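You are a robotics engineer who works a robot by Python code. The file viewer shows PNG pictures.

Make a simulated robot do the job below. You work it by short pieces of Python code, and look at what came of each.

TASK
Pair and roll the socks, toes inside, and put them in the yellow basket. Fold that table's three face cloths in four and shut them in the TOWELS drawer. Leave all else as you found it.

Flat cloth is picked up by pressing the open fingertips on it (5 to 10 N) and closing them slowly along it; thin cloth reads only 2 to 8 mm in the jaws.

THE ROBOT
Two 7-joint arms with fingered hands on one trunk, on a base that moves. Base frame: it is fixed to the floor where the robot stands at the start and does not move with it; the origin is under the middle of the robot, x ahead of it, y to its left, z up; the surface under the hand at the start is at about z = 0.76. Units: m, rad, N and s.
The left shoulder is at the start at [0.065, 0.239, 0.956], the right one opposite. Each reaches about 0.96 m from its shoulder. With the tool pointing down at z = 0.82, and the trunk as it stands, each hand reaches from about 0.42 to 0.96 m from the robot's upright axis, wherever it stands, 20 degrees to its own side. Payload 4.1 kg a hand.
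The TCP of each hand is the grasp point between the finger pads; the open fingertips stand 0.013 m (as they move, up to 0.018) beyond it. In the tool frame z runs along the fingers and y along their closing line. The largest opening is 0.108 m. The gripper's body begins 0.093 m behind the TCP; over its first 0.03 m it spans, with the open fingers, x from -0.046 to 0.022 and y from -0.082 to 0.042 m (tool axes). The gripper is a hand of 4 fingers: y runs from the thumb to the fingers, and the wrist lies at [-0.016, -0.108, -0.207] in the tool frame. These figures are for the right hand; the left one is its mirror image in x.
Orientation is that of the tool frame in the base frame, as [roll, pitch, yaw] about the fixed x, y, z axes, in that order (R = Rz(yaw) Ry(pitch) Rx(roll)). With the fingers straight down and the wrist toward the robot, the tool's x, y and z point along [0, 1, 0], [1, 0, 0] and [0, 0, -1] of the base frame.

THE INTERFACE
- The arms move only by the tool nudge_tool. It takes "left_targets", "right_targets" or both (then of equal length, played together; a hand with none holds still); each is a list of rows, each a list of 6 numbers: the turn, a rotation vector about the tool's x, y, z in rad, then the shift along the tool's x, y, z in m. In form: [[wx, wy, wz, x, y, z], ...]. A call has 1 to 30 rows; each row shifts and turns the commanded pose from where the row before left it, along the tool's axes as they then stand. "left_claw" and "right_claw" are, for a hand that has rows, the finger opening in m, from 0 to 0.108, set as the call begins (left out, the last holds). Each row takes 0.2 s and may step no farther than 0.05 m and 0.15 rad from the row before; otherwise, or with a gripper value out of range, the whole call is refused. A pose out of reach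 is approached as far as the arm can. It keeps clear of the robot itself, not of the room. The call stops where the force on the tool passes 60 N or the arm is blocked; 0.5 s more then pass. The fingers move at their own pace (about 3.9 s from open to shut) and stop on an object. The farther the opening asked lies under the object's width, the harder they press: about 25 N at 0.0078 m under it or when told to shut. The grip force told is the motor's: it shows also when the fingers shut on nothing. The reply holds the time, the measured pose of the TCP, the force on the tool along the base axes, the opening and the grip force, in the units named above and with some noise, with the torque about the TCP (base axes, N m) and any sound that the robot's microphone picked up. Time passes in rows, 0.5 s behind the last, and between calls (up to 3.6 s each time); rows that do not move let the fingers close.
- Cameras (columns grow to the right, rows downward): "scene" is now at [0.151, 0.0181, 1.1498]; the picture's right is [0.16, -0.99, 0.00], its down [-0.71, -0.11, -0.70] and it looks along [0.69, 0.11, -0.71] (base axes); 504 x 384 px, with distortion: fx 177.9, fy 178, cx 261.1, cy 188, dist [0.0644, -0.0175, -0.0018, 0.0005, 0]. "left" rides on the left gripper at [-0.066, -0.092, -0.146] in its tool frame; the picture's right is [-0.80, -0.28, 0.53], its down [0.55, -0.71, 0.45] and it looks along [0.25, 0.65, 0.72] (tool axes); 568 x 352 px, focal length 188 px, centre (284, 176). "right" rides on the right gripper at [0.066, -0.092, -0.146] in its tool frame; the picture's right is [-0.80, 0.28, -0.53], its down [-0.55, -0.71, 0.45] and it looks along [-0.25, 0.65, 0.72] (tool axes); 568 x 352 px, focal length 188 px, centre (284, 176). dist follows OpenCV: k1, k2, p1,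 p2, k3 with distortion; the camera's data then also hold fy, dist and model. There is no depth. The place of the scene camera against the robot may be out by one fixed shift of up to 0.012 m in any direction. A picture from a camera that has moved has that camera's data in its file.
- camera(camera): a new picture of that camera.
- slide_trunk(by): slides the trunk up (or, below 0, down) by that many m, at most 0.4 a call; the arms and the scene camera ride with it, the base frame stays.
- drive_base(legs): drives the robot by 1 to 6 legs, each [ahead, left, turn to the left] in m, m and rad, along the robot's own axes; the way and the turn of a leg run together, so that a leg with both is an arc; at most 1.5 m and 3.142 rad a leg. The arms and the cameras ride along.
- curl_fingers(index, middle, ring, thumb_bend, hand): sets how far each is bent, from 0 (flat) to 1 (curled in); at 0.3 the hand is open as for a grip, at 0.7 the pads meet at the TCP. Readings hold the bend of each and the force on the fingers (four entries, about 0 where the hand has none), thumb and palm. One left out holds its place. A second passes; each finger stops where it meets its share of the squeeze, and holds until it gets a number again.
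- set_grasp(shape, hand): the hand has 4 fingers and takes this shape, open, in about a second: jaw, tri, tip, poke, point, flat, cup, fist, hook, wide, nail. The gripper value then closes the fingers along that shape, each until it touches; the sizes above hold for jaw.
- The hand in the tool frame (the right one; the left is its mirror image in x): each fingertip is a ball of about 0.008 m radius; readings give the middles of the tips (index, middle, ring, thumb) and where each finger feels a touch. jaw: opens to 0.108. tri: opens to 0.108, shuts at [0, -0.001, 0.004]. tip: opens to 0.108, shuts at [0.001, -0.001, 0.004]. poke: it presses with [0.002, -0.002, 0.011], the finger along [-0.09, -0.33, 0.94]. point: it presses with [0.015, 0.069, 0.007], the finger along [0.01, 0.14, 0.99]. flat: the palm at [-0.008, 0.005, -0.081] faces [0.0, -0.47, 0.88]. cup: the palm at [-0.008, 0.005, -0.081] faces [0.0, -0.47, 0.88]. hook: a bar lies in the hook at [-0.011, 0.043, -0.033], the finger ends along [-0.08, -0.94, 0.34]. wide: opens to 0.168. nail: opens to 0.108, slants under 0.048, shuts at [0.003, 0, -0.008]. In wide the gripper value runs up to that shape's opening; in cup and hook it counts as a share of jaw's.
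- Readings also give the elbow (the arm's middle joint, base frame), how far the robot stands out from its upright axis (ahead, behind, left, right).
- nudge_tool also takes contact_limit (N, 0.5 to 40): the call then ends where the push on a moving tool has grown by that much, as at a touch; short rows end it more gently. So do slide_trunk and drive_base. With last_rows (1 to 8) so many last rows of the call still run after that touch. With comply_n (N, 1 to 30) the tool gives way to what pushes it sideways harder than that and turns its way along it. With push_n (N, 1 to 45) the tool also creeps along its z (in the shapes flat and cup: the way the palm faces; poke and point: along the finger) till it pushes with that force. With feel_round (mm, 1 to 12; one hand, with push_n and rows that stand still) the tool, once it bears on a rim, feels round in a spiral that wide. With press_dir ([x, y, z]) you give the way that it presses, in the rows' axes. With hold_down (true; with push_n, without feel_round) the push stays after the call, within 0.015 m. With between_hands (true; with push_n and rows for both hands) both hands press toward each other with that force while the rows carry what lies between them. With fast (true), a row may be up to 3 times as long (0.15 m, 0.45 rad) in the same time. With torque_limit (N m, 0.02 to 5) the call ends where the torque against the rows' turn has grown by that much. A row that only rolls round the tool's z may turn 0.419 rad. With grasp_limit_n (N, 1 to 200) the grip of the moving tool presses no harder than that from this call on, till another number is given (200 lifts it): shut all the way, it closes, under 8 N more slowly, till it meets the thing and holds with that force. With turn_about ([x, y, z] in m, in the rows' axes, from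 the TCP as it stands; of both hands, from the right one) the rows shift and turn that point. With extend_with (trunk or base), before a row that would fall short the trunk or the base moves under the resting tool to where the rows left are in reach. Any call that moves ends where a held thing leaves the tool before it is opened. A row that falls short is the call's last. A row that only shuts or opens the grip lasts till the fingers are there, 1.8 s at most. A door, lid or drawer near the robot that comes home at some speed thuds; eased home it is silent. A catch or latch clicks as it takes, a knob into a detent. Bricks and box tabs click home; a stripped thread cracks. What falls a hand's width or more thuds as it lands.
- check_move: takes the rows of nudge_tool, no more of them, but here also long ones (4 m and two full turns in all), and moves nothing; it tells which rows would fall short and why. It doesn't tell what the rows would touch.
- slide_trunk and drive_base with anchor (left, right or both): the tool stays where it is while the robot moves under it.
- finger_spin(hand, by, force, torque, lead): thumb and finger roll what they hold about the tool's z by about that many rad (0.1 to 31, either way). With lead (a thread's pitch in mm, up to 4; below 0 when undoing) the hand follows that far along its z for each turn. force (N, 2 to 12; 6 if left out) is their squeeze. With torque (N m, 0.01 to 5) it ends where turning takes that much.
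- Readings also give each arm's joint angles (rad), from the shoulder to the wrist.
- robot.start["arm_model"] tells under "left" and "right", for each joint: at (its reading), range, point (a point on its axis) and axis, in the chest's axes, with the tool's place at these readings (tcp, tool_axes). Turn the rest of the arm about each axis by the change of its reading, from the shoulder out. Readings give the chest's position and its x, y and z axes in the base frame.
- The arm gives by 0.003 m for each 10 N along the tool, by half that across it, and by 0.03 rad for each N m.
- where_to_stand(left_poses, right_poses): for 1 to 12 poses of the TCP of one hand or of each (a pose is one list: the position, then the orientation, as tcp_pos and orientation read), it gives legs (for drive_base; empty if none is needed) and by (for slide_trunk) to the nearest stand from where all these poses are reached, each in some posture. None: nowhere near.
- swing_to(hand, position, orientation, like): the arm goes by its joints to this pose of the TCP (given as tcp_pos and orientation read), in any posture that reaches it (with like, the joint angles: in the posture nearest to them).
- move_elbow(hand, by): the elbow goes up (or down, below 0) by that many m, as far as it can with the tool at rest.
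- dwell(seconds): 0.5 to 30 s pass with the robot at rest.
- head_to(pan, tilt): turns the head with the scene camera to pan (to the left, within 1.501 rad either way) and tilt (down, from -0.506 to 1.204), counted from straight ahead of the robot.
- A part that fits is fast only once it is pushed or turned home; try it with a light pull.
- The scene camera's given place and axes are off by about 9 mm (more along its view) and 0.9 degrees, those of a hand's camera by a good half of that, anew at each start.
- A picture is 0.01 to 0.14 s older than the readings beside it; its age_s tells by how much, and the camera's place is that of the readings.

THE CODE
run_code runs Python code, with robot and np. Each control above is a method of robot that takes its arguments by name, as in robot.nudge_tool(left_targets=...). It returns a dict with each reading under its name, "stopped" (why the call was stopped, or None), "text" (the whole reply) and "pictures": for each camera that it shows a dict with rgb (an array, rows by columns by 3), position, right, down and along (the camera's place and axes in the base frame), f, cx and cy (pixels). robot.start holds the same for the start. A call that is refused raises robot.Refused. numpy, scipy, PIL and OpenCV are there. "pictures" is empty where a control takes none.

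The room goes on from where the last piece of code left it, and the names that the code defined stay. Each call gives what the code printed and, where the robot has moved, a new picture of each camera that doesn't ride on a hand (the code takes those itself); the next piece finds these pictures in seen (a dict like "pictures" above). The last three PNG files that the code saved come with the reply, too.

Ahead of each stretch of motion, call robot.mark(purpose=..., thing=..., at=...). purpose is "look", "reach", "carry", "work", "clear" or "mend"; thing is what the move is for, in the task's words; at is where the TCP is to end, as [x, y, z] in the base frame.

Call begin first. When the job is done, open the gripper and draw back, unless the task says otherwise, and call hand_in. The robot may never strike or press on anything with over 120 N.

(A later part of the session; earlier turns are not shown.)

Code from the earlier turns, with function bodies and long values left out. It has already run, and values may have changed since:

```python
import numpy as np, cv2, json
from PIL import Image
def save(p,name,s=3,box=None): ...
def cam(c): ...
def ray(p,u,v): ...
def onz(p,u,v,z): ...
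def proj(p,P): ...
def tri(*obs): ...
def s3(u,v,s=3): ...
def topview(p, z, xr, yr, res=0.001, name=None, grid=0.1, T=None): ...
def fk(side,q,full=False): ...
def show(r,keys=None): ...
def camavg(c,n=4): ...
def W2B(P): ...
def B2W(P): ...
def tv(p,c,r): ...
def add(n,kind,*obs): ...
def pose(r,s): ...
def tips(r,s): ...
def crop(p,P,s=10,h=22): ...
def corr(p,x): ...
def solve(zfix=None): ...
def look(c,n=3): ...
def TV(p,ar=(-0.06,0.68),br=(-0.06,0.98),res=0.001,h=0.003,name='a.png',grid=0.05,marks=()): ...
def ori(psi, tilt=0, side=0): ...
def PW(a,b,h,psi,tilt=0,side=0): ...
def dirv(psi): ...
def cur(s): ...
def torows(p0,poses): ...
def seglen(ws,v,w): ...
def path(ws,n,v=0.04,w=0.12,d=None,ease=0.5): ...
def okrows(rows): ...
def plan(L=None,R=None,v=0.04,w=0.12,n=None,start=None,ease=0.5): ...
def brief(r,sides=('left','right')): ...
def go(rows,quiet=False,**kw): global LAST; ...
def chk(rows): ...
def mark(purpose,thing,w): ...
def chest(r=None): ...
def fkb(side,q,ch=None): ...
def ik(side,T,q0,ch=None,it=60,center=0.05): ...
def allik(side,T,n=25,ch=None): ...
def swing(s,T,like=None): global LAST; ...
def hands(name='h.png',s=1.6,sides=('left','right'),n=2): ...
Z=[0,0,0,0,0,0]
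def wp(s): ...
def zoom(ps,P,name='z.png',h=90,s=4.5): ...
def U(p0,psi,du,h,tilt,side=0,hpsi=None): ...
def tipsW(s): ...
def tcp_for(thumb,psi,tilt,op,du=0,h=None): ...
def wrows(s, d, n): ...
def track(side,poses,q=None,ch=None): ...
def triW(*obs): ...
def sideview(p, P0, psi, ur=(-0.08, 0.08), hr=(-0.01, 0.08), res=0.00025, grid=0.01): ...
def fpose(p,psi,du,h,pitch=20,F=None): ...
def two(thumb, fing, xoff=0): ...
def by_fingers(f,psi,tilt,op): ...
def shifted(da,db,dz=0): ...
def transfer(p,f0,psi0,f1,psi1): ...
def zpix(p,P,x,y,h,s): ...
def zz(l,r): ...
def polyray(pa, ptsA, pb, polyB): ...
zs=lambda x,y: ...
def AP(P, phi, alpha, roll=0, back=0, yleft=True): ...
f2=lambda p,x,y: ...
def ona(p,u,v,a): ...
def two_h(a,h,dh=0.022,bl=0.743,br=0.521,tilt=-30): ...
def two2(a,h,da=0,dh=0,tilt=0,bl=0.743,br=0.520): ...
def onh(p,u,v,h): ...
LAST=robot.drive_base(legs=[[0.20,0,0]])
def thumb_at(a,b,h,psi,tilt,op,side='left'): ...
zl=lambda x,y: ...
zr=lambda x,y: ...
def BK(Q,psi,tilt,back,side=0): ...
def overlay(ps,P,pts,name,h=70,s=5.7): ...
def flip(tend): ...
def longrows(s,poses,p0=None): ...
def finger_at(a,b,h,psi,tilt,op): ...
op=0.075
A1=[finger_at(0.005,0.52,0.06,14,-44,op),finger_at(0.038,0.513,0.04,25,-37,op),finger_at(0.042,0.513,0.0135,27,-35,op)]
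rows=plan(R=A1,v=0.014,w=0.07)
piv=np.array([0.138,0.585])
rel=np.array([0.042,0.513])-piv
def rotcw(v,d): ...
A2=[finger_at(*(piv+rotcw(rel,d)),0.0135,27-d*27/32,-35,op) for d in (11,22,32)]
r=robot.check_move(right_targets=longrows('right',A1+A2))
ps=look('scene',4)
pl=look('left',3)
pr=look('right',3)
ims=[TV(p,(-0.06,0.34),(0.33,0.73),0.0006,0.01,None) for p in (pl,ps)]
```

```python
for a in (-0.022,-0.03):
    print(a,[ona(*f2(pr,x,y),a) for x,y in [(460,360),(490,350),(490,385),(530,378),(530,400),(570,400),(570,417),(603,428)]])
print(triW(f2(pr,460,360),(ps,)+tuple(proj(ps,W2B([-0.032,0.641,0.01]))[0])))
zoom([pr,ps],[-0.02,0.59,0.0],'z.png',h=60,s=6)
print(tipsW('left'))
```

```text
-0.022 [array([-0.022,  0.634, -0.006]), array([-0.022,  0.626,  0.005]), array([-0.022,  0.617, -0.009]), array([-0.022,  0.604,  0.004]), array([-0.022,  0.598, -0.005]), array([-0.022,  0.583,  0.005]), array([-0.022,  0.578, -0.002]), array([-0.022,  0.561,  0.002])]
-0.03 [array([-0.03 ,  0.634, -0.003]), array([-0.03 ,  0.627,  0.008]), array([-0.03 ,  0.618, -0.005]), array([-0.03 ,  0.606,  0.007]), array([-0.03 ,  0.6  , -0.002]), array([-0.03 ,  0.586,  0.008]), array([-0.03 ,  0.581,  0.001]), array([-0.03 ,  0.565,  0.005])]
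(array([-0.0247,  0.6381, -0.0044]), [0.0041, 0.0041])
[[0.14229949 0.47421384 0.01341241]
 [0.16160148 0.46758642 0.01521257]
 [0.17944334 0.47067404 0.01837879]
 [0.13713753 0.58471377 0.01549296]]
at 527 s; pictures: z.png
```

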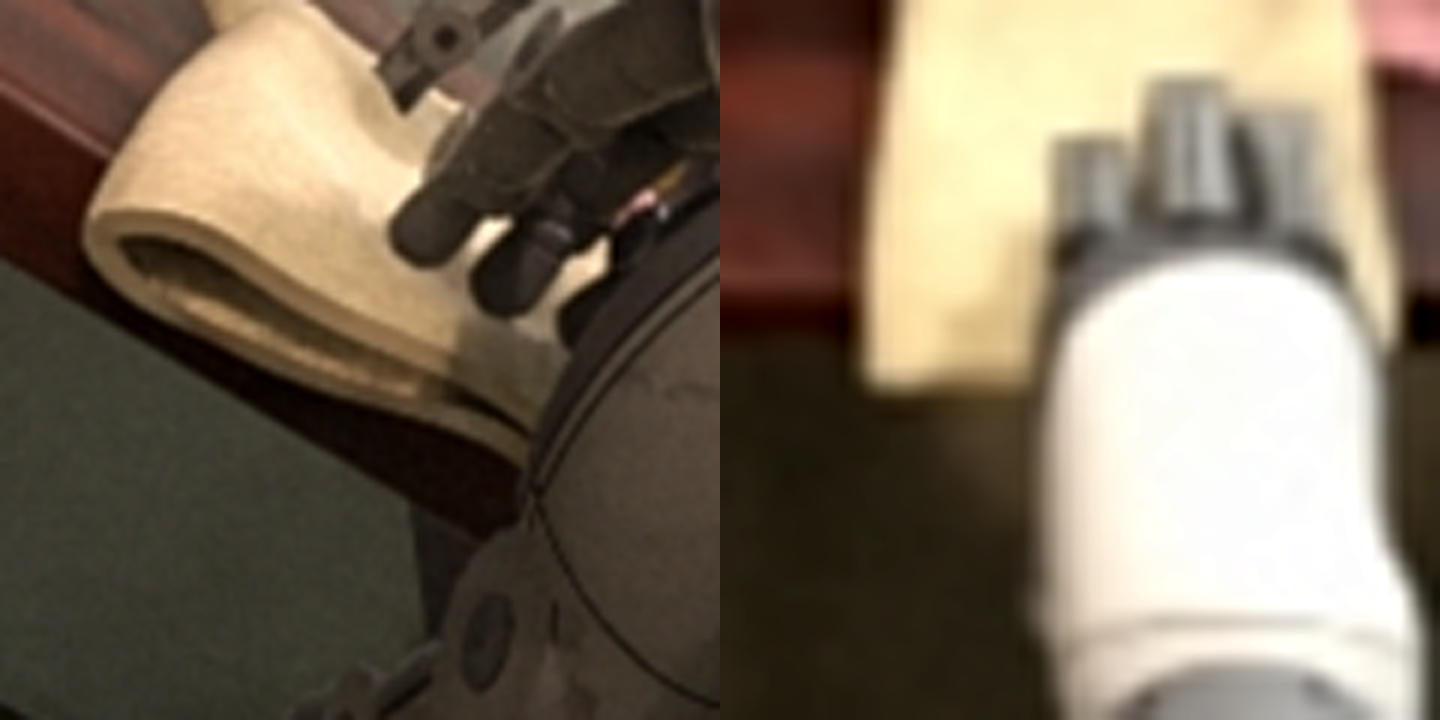

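```python
def flatpinch_rows(side,b,op0,t0,F0,psi=0,tend=-55,da=0.0):
    ops=np.array([op0,op0-0.27*(op0-0.004),0.034,0.015,0.004]); ts=[t0,(t0+tend)/2-1,tend,tend,tend]
    Fa=[F0[0],F0[0]*0.6+0.4*(0.0116+da),0.0116+da,0.004+da,-0.001+da]; Fh=[F0[1],max(F0[1]*0.6+0.4*0.021,0.022),0.021,0.018,0.016]
    n=int(np.ceil((op0-0.004)/0.0277/0.2)); poses=[]
    for o in np.linspace(op0,0.004,n+1)[1:]:
        f=lambda y: float(np.interp(-o,-ops,y))
        poses.append(finger_at(f(Fa),b,f(Fh),psi,f(ts),o))
    return torows(cur(side),poses)+[Z]*2
rows={'right_targets':flatpinch_rows('right',0.575,0.075,-35,(0.018,0.0135))}
chk(rows)
mark('reach','yellow face cloth',[-0.01,0.575,0.009])
go(rows,right_claw=0.0)
print(tipsW('right'))
pr=look('right',3); pl=look('left',3); ps=look('scene',3)
zoom([pr,ps],[-0.01,0.59,0.0],'z.png',h=60,s=6); save(pl,'l.png',2)
```

```text
15 rows: every row is in reach
right fingertips at the last pose, as now bent (base frame): [[0.719, 0.693, 0.823], [0.716, 0.675, 0.823], [0.71, 0.658, 0.826], [0.664, 0.689, 0.749]]
t 532.4 stopped: None
  right W [-0.0089  0.5754  0.0105] psi 0.1 tilt -55.1 side 0.1 F [0.3, 0.0, 2.3] open 0.0 grip 5.2 ff [0.0, 0.1, 0.1, 0.1, 0.6, 0.1] q [0.51, 0.47, -1.63, 1.88, -1.12, -1.7, 1.76]
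  extra {'left_mean force': [-0.78, -0.55, 6.37], 'right_mean force': [-0.09, 0.03, 1.5], 'right_touch': [None, None, None, [0.0011, -0.005, 0.0104]], "right joints allow a turn about the tool's z of": [1.745, -3.142], 'stops so far': 1}
[[ 1.85667131e-04  5.85681825e-01  1.37027076e-02]
 [ 1.54985074e-03  5.64780495e-01  1.66494675e-02]
 [-5.27239719e-03  5.47175796e-01  1.31151349e-02]
 [-1.01692521e-02  5.75983343e-01 -2.90686813e-04]]
at 533 s; pictures: scene, z.png, l.png
```

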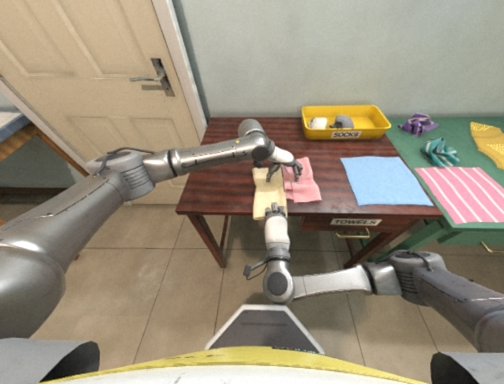

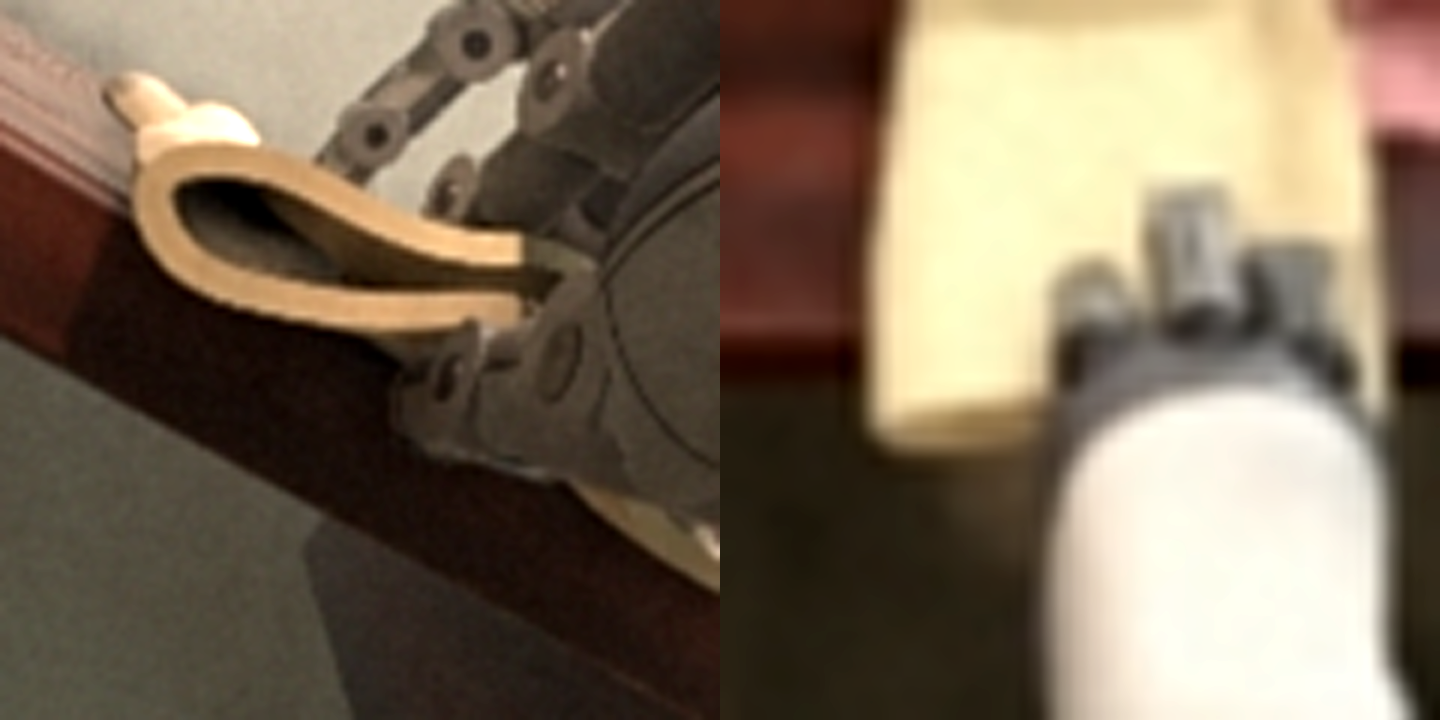

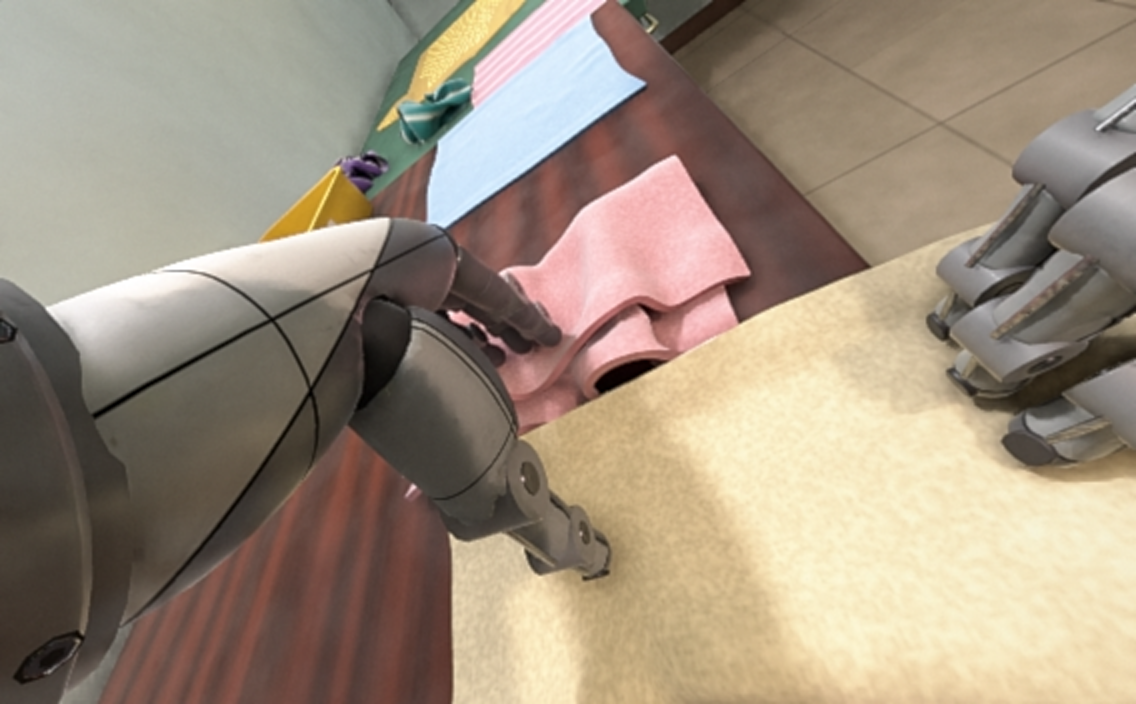

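```python
P0=wp('right')
Lw=[PW(0.141,0.528,0.05,-80,-1),PW(0.18,0.62,0.085,-78,-3),PW(0.24,0.74,0.09,-72,-5),PW(0.255,0.77,0.085,-70,-5)]
Rw=[PW(-0.008,0.5755,0.016,0,-55),PW(-0.002,0.576,0.04,0,-50),PW(0.028,0.577,0.078,0,-37),PW(0.075,0.578,0.096,0,-20)]
rows=plan(L=Lw,R=Rw,v=0.025,w=0.06); chk(rows)
mark('work','yellow face cloth',[0.075,0.578,0.096])
go(rows)
pr=look('right',3); pl=look('left',3); ps=look('scene',3)
save(pl,'l.png',2); save(pr,'r.png',2); save(ps,'s.png',6,(210,130,350,240))
```

```text
16 rows: every row is in reach
left fingertips at the last pose, as now bent (base frame): [[0.984, 0.786, 0.861], [1.003, 0.78, 0.864], [1.021, 0.783, 0.867], [0.979, 0.896, 0.856]]
right fingertips at the last pose, as now bent (base frame): [[0.783, 0.687, 0.871], [0.781, 0.667, 0.872], [0.772, 0.651, 0.874], [0.764, 0.681, 0.866]]
t 539.7 stopped: None
  left W [0.2562 0.7696 0.0836] psi -70.1 tilt -4.6 side 0.2 F [0.0, -1.0, -0.9] open 0.1067 grip 0.0 ff [0.0, 0.0, 0.1, 0.1, 0.0, 0.0] q [1.04, 0.83, -0.9, 1.44, 1.66, -1.02, -0.59]
  right W [0.0752 0.5786 0.0947] psi 0.0 tilt -19.9 side -0.2 F [-1.5, -1.7, -3.0] open 0.0 grip 24.7 ff [0.0, 0.0, 0.1, 0.0, 0.1, 0.1] q [0.7, 0.42, -1.15, 2.19, -0.18, -1.79, 1.32]
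  extra {"left joints allow a turn about the tool's z of": [1.047, -3.665], "right joints allow a turn about the tool's z of": [0.698, -5.76], 'stops so far': 1}
at 540 s; pictures: scene, l.png, r.png, s.png
```

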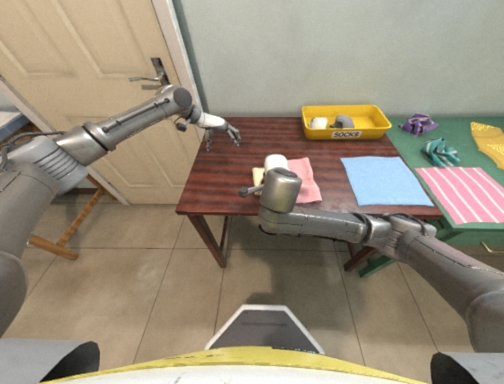

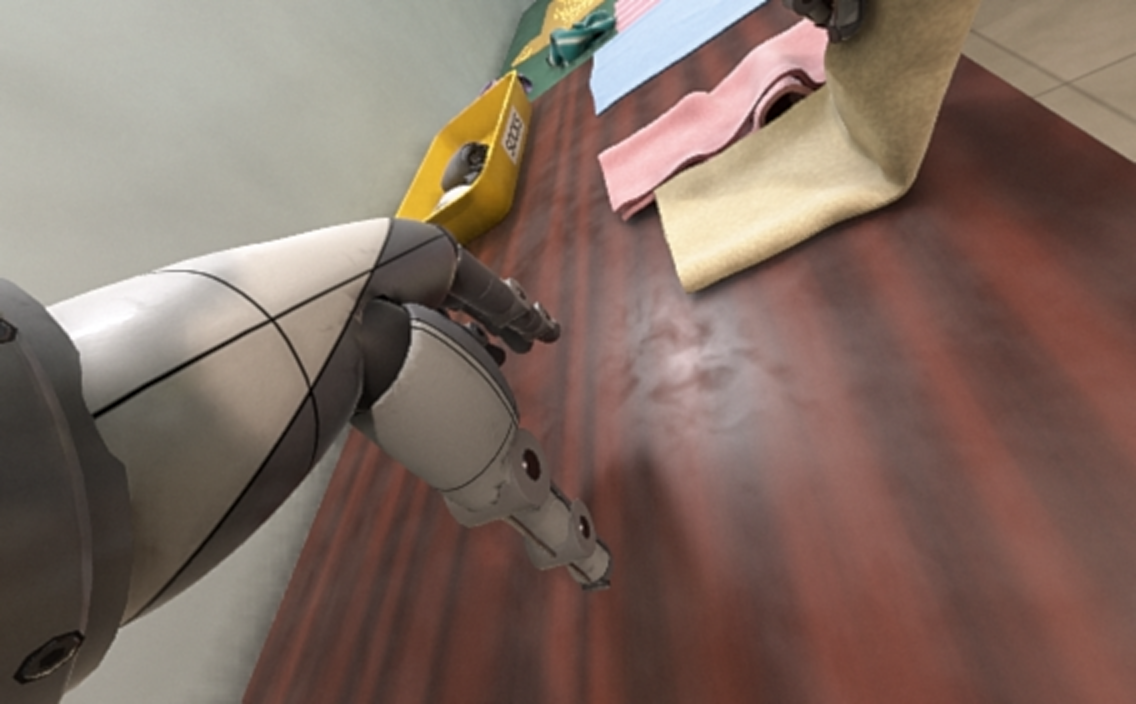

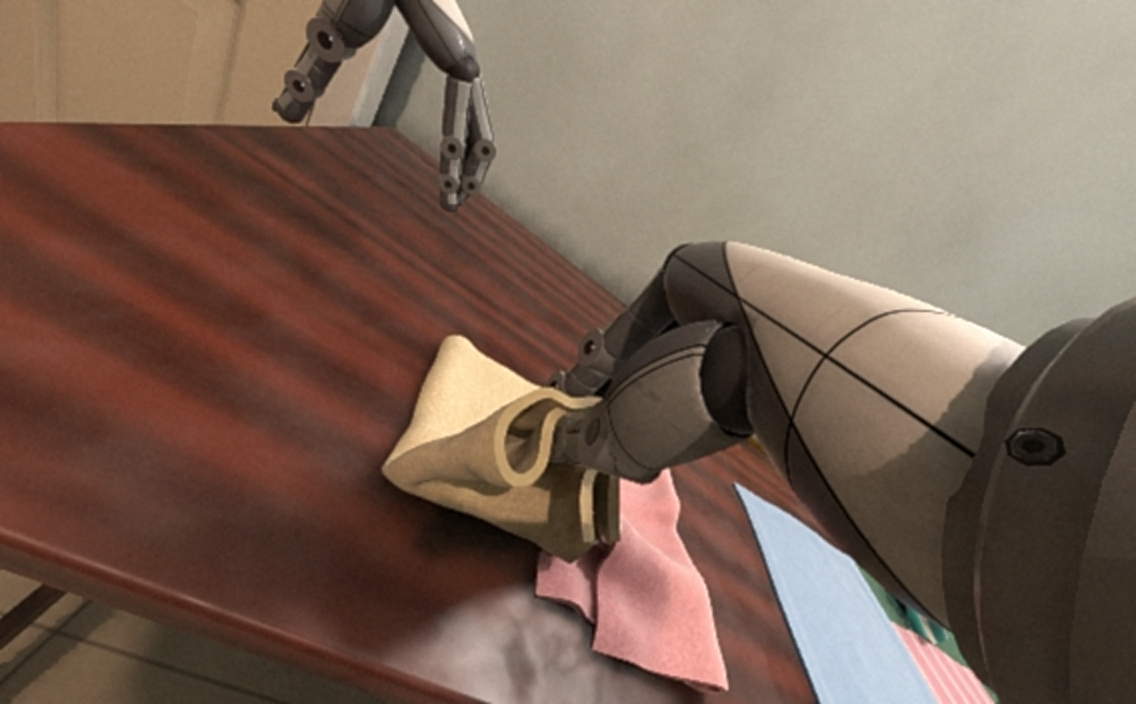

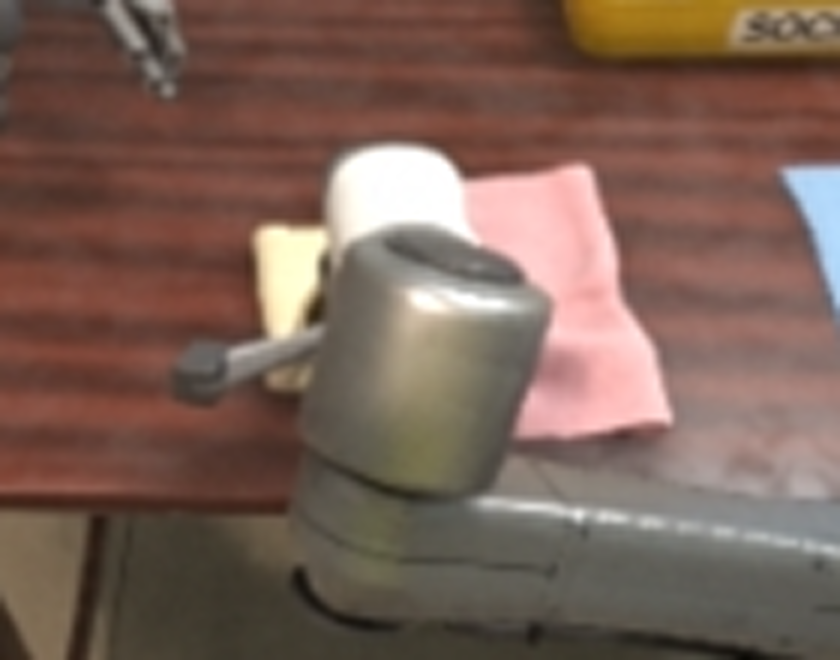

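```python
print('L fold corner',triW(f2(pl,689,287),f2(pr,452,338)),onh(*f2(pl,690,291),0.004))
print('L link corner',onh(*f2(pl,655,188),0.012))
print('kink',triW(f2(pl,908,190),f2(pr,385,470)))
print('held fold corner',ona(*f2(pr,520,484),0.07),ona(*f2(pr,520,484),0.06))
ims=[TV(p,(-0.02,0.34),(0.35,0.71),0.0007,0.008,None) for p in (pl,pr,ps)]
Image.fromarray(np.hstack(ims)).save('a.png')
```

```text
L fold corner (array([0.2029, 0.6473, 0.0125]), [0.0012, 0.0012]) [0.2037 0.6447 0.004 ]
L link corner [0.2148 0.5132 0.012 ]
kink (array([0.0739, 0.6351, 0.0099]), [0.0002, 0.0002])
held fold corner [0.07  0.576 0.055] [0.06  0.581 0.066]
at 540 s; pictures: a.png
```

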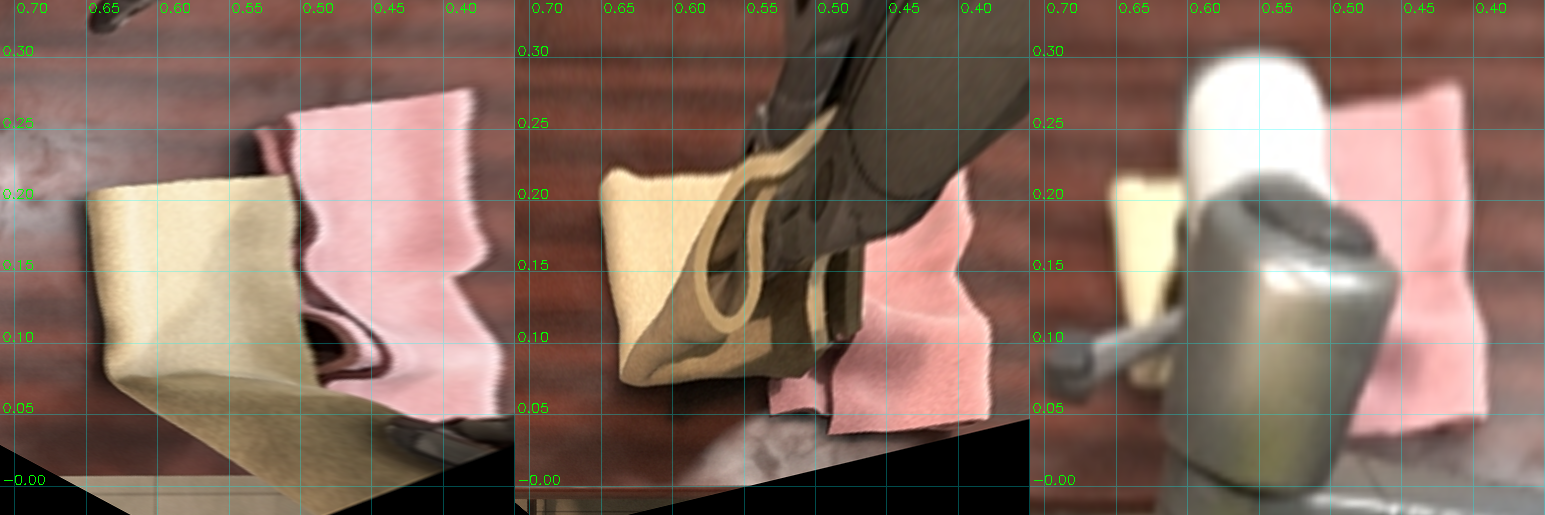

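```python
Rw=[PW(0.125,0.579,0.092,2,0),PW(0.167,0.580,0.068,4,20),PW(0.19,0.581,0.042,5,35)]
rows=plan(R=Rw,v=0.012,w=0.07); chk(rows)
mark('work','yellow face cloth',[0.19,0.581,0.042])
go(rows)
pr=look('right',3); pl=look('left',3); ps=look('scene',3)
save(pl,'l.png',4,(280,0,568,180)); save(pr,'r.png',2); save(ps,'s.png',6,(210,130,350,240))
```

```text
14 rows: every row is in reach
right fingertips at the last pose, as now bent (base frame): [[0.888, 0.674, 0.814], [0.888, 0.654, 0.813], [0.882, 0.636, 0.825], [0.877, 0.665, 0.822]]
t 543.0 stopped: None
  right W [0.1895 0.5809 0.0418] psi 5.2 tilt 35.0 side 0.1 F [0.1, 0.1, 0.3] open 0.0 grip 24.9 ff [0.1, 0.0, 0.0, 0.1, 0.1, 0.1] q [1.06, 0.24, -0.77, 1.25, 0.89, -1.78, 0.84]
  extra {"right joints allow a turn about the tool's z of": [1.047, -1.222], 'stops so far': 1}
at 544 s; pictures: scene, l.png, r.png, s.png
```

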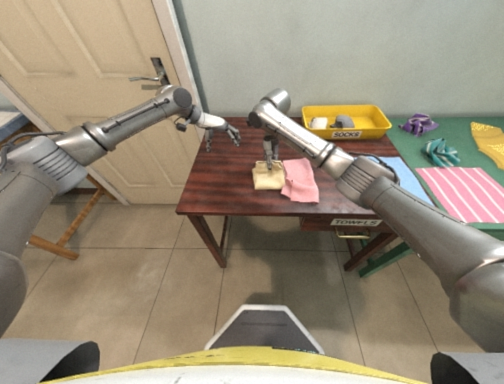

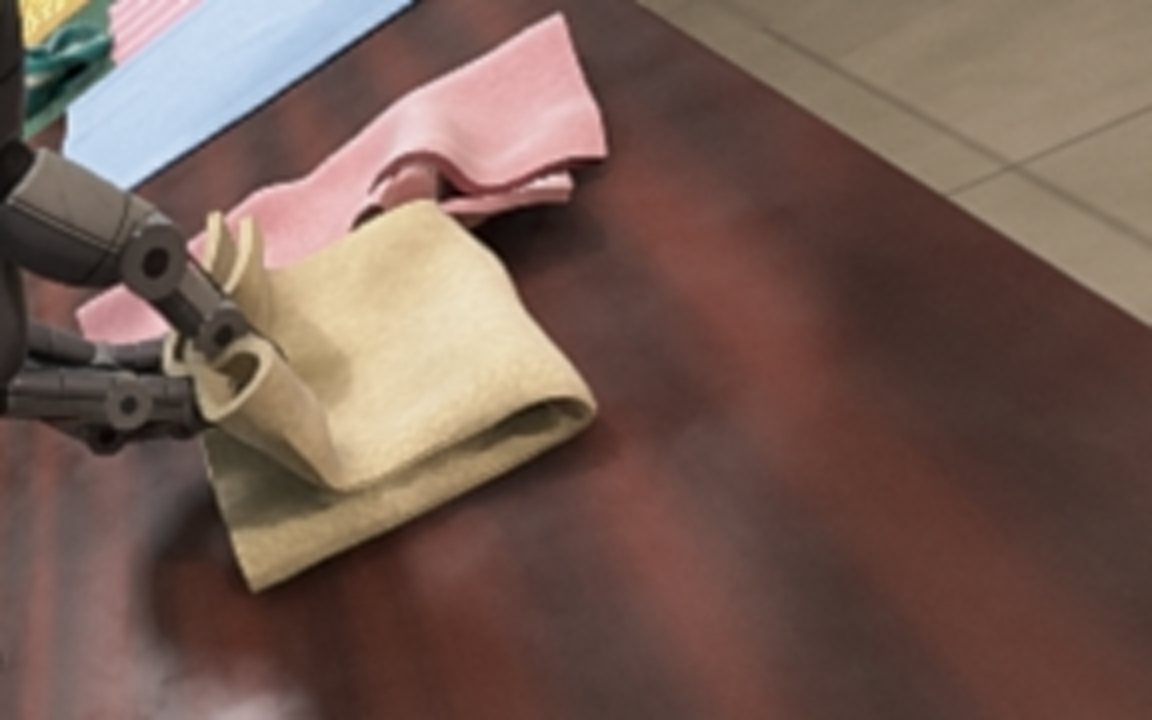

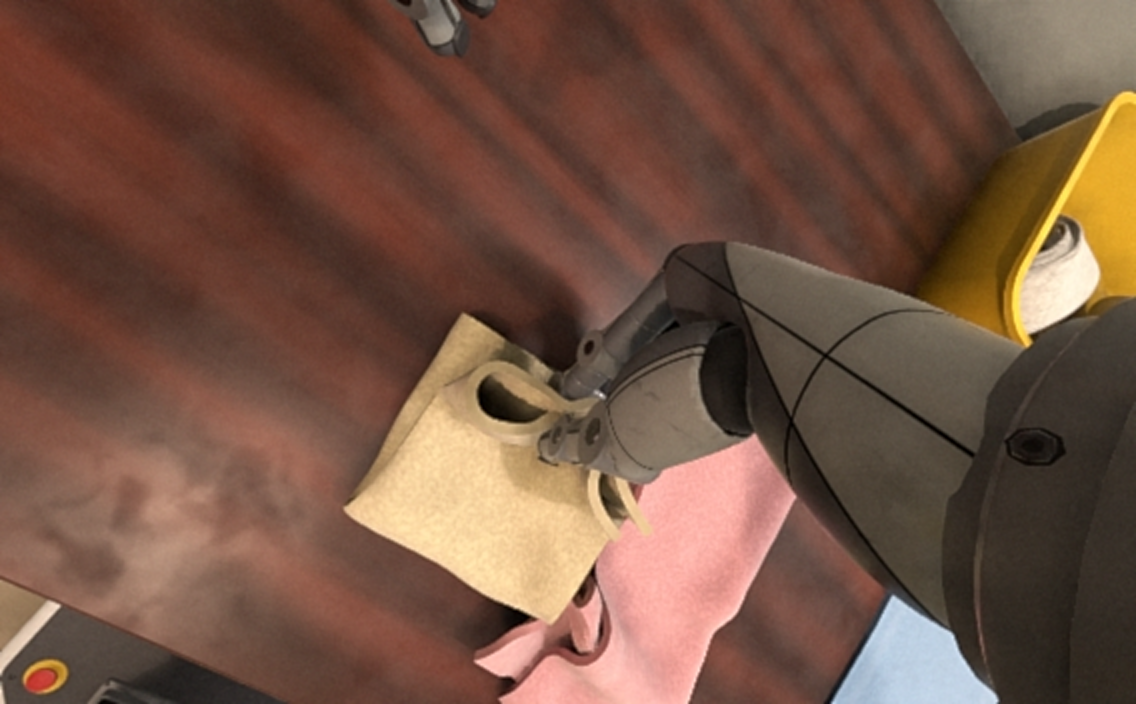

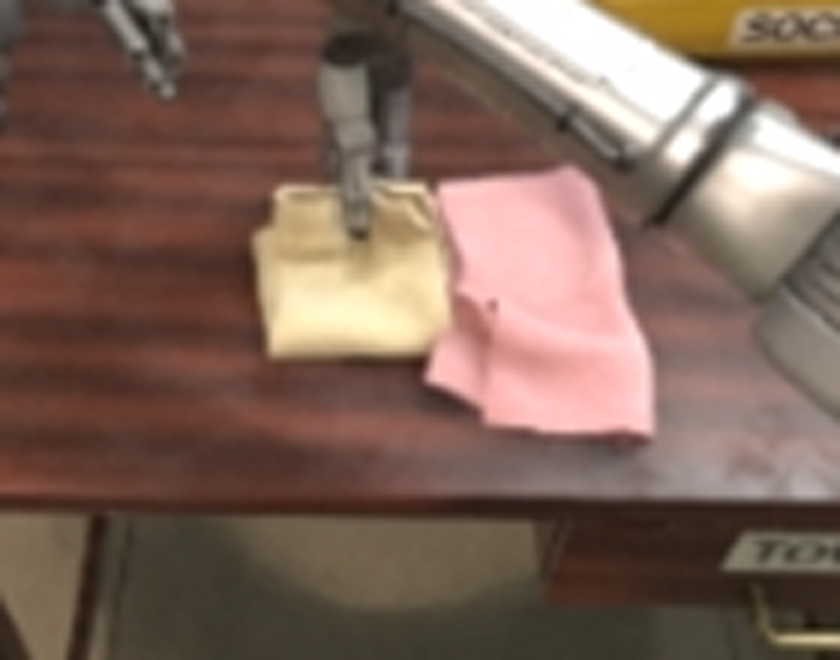

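```python
f4=lambda p,x,y:(p,280+(x+.5)/4-.5,(y+.5)/4-.5)
print('bottom L corner',triW(f4(pl,252,588),f2(pr,465,314)))
print('fold kink',triW(f4(pl,597,408),f2(pr,345,509)))
print('top edge kink',triW(f4(pl,340,487),f2(pr,445,390)))
print('held fold corner',triW(f4(pl,215,418),f2(pr,470,378)))
print('held loose corners',triW(f4(pl,248,218),f2(pr,614,540)),triW(f4(pl,213,213),f2(pr,647,532)))
print('fold link side',triW(f4(pl,430,200),f2(pr,550,622)))
print('pink R bottom corner',triW(f4(pl,572,200),f2(pr,475,661)),'top',triW(f4(pl,607,155),f2(pr,500,700)))
```

```text
bottom L corner (array([0.2057, 0.6502, 0.0085]), [0.0003, 0.0003])
fold kink (array([0.0972, 0.6351, 0.0138]), [0.0, 0.0])
top edge kink (array([0.1693, 0.6342, 0.0226]), [0.0006, 0.0006])
held fold corner (array([0.1894, 0.6335, 0.0698]), [0.0051, 0.0051])
held loose corners (array([0.1685, 0.5512, 0.0799]), [0.0003, 0.0003]) (array([0.1787, 0.5448, 0.085 ]), [0.0001, 0.0001])
fold link side (array([0.1115, 0.5258, 0.0383]), [0.0002, 0.0002])
pink R bottom corner (array([0.0704, 0.5369, 0.0193]), [0.0015, 0.0015]) top (array([0.0499, 0.5035, 0.0075]), [0.0004, 0.0004])
at 544 s; pictures: none, as the robot has not moved
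```

```python
mark('clear','yellow face cloth',[0.245,0.578,0.09])
go(plan(R=[PW(0.182,0.582,0.041,5,36)],n=2),quiet=True)
Rw=[PW(0.195,0.583,0.044,5,36),PW(0.218,0.584,0.047,5,33),PW(0.24,0.583,0.058,3,26),PW(0.245,0.578,0.09,-3,14)]
rows=plan(R=Rw,v=0.009,w=0.06,ease=0.3); rows['right_targets']=[Z]*3+rows['right_targets']; chk(rows)
go(rows,right_claw=0.032)
pr=look('right',3); pl=look('left',3); ps=look('scene',3)
save(pl,'l.png',4,(280,0,568,180)); save(pr,'r.png',2); save(ps,'s.png',6,(210,130,350,240))
```

```text
14 rows: every row is in reach
right fingertips at the last pose, as now bent (base frame): [[0.944, 0.661, 0.863], [0.943, 0.641, 0.864], [0.93, 0.625, 0.872], [0.93, 0.654, 0.868]]
t 548.5 stopped: None
  right W [0.2446 0.5781 0.0899] psi -3.0 tilt 14.1 side -0.1 F [0.1, -0.7, -1.7] open 0.0313 grip 0.1 ff [0.0, 0.1, 0.1, 0.1, 0.0, 0.0] q [1.06, 0.3, -0.8, 1.41, 0.63, -1.67, 1.03]
  extra {"right joints allow a turn about the tool's z of": [1.222, -1.745], 'stops so far': 1}
at 548 s; pictures: scene, l.png, r.png, s.png
```

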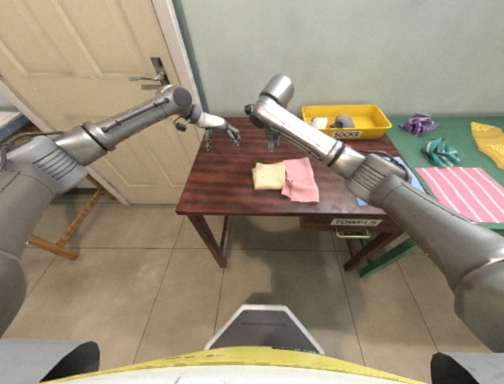

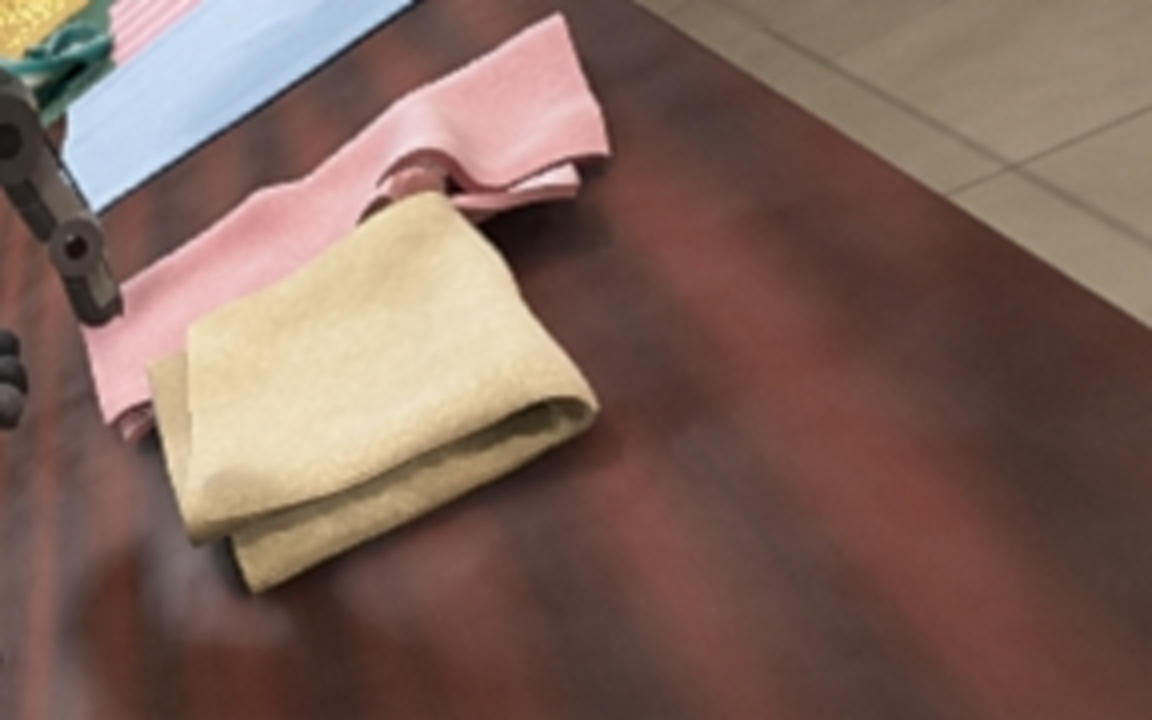

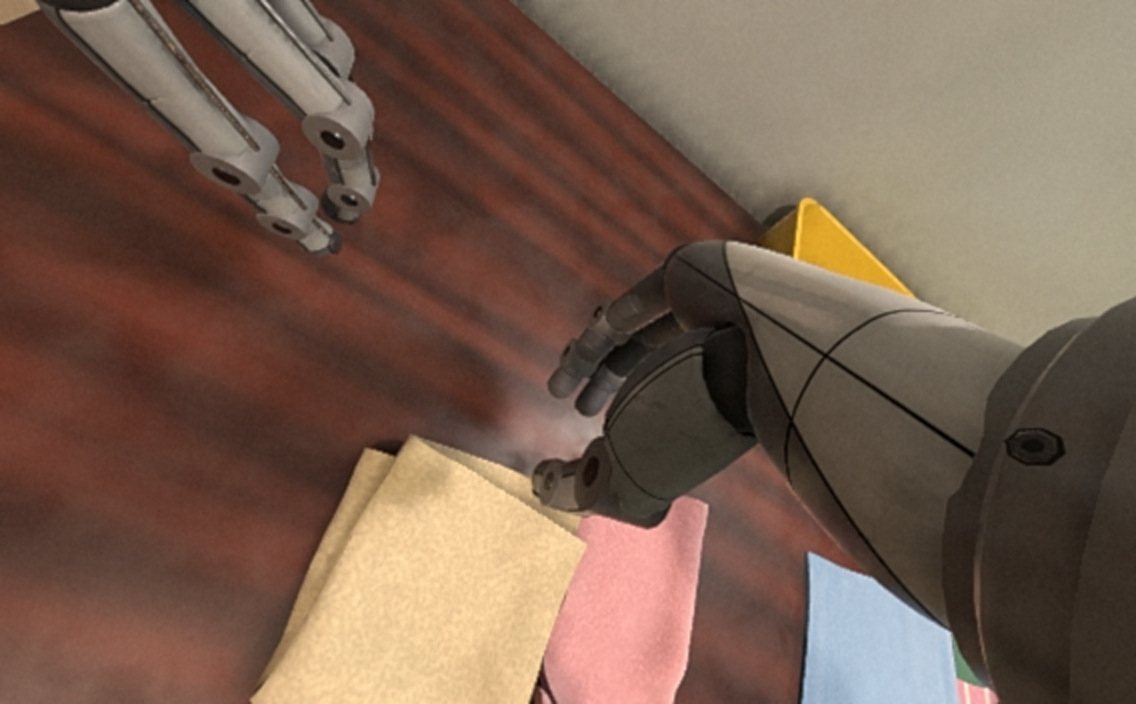

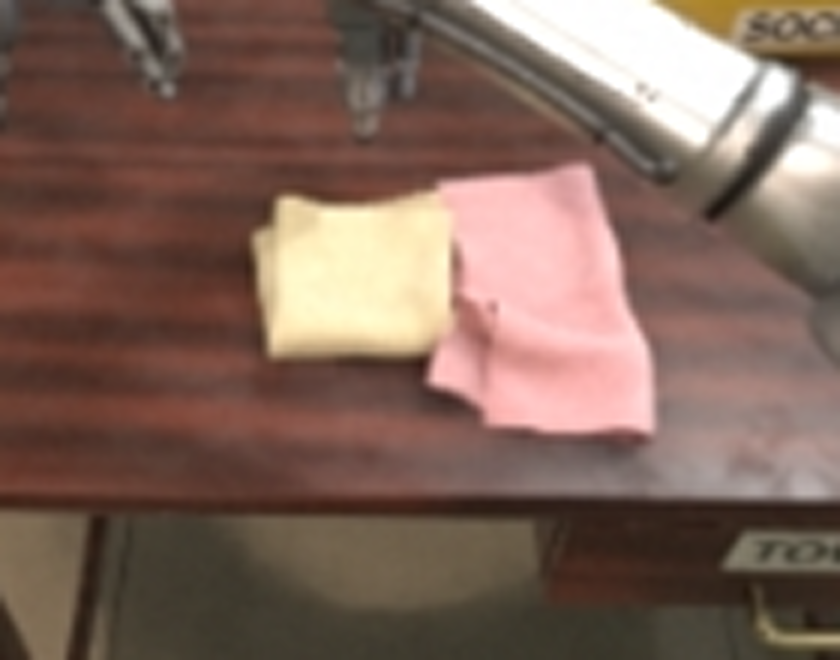

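```python
print('Y top link corner',triW(f4(pl,190,327),f2(pr,585,544)),'top fold corner',triW(f4(pl,192,540),f2(pr,411,436)))
print('Y bottom link',onh(*f4(pl,147,367),0.012))
print('P L top corner',onh(*f4(pl,105,423),0.008),'bottom',onh(*f4(pl,128,441),0.003),'far',onh(*f2(pr,707,505),0.015))
Lw=[PW(0.19,0.78,0.11,-50,-12),PW(0.09,0.76,0.12,-27,-25),PW(-0.01,0.72,0.09,-8,-42),PW(-0.07,0.69,0.04,0,-52)]
Rw=[PW(0.23,0.565,0.09,-18,11),PW(0.205,0.548,0.085,-42,6),PW(0.18,0.532,0.07,-65,2.5),PW(0.175,0.528,0.052,-70,1.6)]
rows=plan(L=Lw,R=Rw,v=0.03,w=0.11); chk(rows)
h=0.02
ROT=[PW(0.175,0.54,h,-30,1.6),PW(0.172,0.56,h,15,1.6),PW(0.165,0.585,h,60,1.6),PW(0.14,0.605,h,96,1.6),PW(0.056,0.61,h,100,1.6)]
track('right',Rw+ROT)
ims=[TV(p,(-0.02,0.34),(0.35,0.71),0.0007,0.012,None) for p in (pl,pr,ps)]
Image.fromarray(np.hstack(ims)).save('a.png')
```

```text
Y top link corner (array([0.2056, 0.5162, 0.0356]), [0.0001, 0.0001]) top fold corner (array([0.2198, 0.6345, 0.0267]), [0.0, 0.0])
Y bottom link [0.2352 0.4869 0.012 ]
P L top corner [0.2615 0.5081 0.008 ] bottom [0.252  0.5239 0.003 ] far [0.2688 0.4096 0.015 ]
15 rows: every row is in reach
left fingertips at the last pose, as now bent (base frame): [[0.684, 0.799, 0.861], [0.69, 0.817, 0.865], [0.69, 0.835, 0.867], [0.613, 0.826, 0.77]]
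right fingertips at the last pose, as now bent (base frame): [[0.876, 0.591, 0.826], [0.858, 0.589, 0.826], [0.841, 0.583, 0.83], [0.856, 0.637, 0.829]]
   [0.23  0.565 0.09 ] [ 1.34  0.55 -1.36  1.57  0.97 -1.46  1.66] err 0.000 elbow [-0.02  0.28  0.34]
   [0.205 0.548 0.085] [ 1.5   0.56 -1.62  1.67  1.1  -1.54  2.23] err 0.000 elbow [-0.01  0.29  0.39]
   [0.18  0.532 0.07 ] [ 1.6   0.49 -1.76  1.66  1.32 -1.62  2.66] err 0.000 elbow [-0.    0.33  0.42]
   [0.175 0.528 0.052] [ 1.59  0.46 -1.78  1.63  1.35 -1.63  2.74] err 0.000 elbow [-0.    0.33  0.41]
   [0.175 0.54  0.02 ] [ 1.28  0.57 -1.57  1.78  0.75 -1.57  2.13] err 0.000 elbow [-0.03  0.26  0.31]
   [0.172 0.56  0.02 ] [ 1.12  0.68 -1.42  1.85  0.59 -1.16  1.34] err 0.000 elbow [-0.06  0.21  0.27]
   [0.165 0.585 0.02 ] [ 1.15  0.7  -1.36  1.75  1.08 -0.79  0.33] err 0.000 elbow [-0.05  0.2   0.29]
   [0.14  0.605 0.02 ] [ 1.13  0.6  -1.17  1.6   1.59 -1.01 -0.6 ] err 0.000 elbow [-0.05  0.24  0.27]
   [0.056 0.61  0.02 ] [ 1.05  0.66 -1.19  1.89  1.46 -1.01 -0.44] err 0.000 elbow [-0.06  0.21  0.25]
at 548 s; pictures: scene, a.png
```

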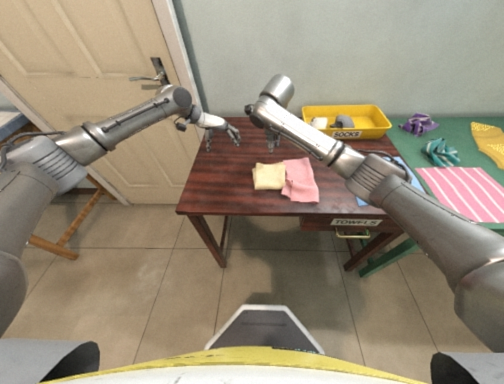

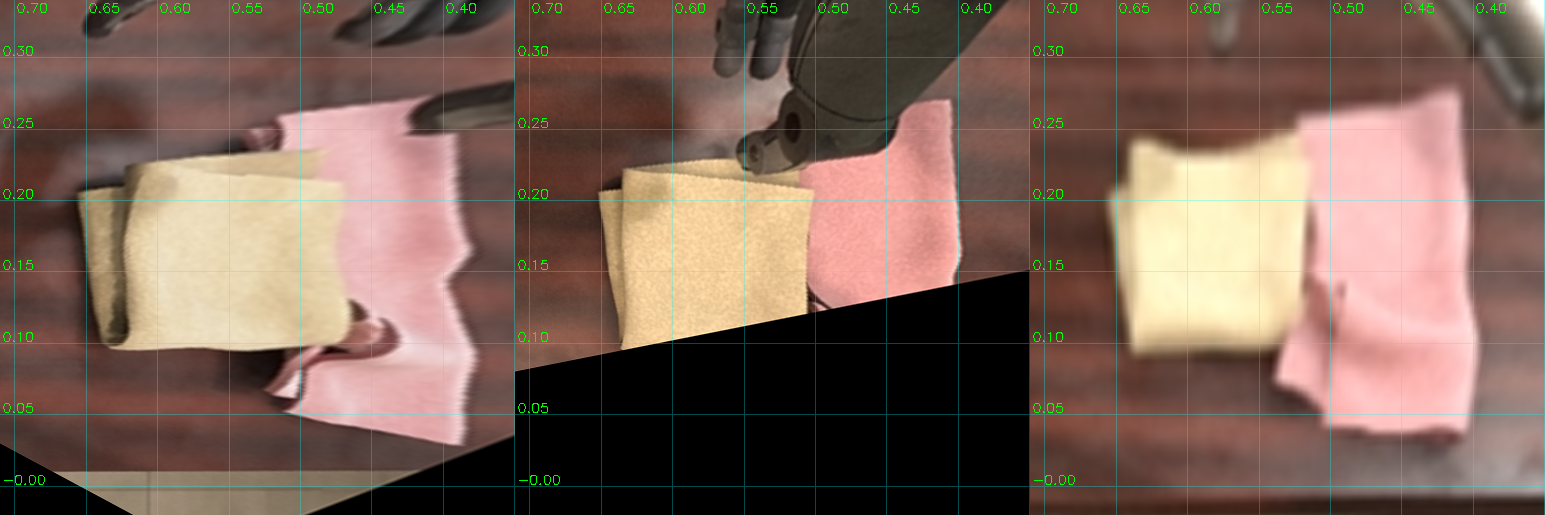

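```python
mark('reach','pink and yellow face cloths',[0.175,0.528,0.02])
go(rows,left_claw=0.06,right_claw=0.108)
print(tipsW('right'))
pr=look('right',3); pl=look('left',3); ps=look('scene',3)
save(pr,'r.png',2); save(pl,'l.png',2)
r=robot.check_move(right_targets=longrows('right',[PW(0.175,0.528,0.02,-70,1.6)]+ROT)); print(r['text'])
```

```text
t 552.4 stopped: None
  left W [-0.0703  0.6901  0.0401] psi -0.2 tilt -52.1 side -0.2 F [2.1, -1.7, 0.9] open 0.0594 grip 0.0 ff [0.0, 0.1, 0.1, 0.0, 0.0, 0.1] q [-0.33, 0.37, -0.89, 2.13, -1.51, -0.85, 1.47]
  right W [0.1753 0.5276 0.0518] psi -69.8 tilt 1.7 side 0.1 F [-0.7, -0.1, -2.1] open 0.1058 grip 0.0 ff [0.0, 0.0, 0.1, 0.0, 0.0, 0.0] q [1.25, 0.44, -1.35, 1.61, 0.98, -1.98, 2.57]
  extra {"left joints allow a turn about the tool's z of": [1.571, -0.873], "right joints allow a turn about the tool's z of": [0.524, -2.269], 'stops so far': 1}
[[0.20532527 0.47435299 0.04523162]
 [0.18731122 0.46654624 0.04575961]
 [0.1704021  0.46036011 0.04832542]
 [0.14716175 0.58249416 0.05159668]]
every row is in reach
right fingertips at the last pose, as now bent (base frame): [[0.749, 0.774, 0.793], [0.768, 0.775, 0.792], [0.786, 0.776, 0.796], [0.766, 0.653, 0.799]]
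at 552 s; pictures: scene, r.png, l.png
```

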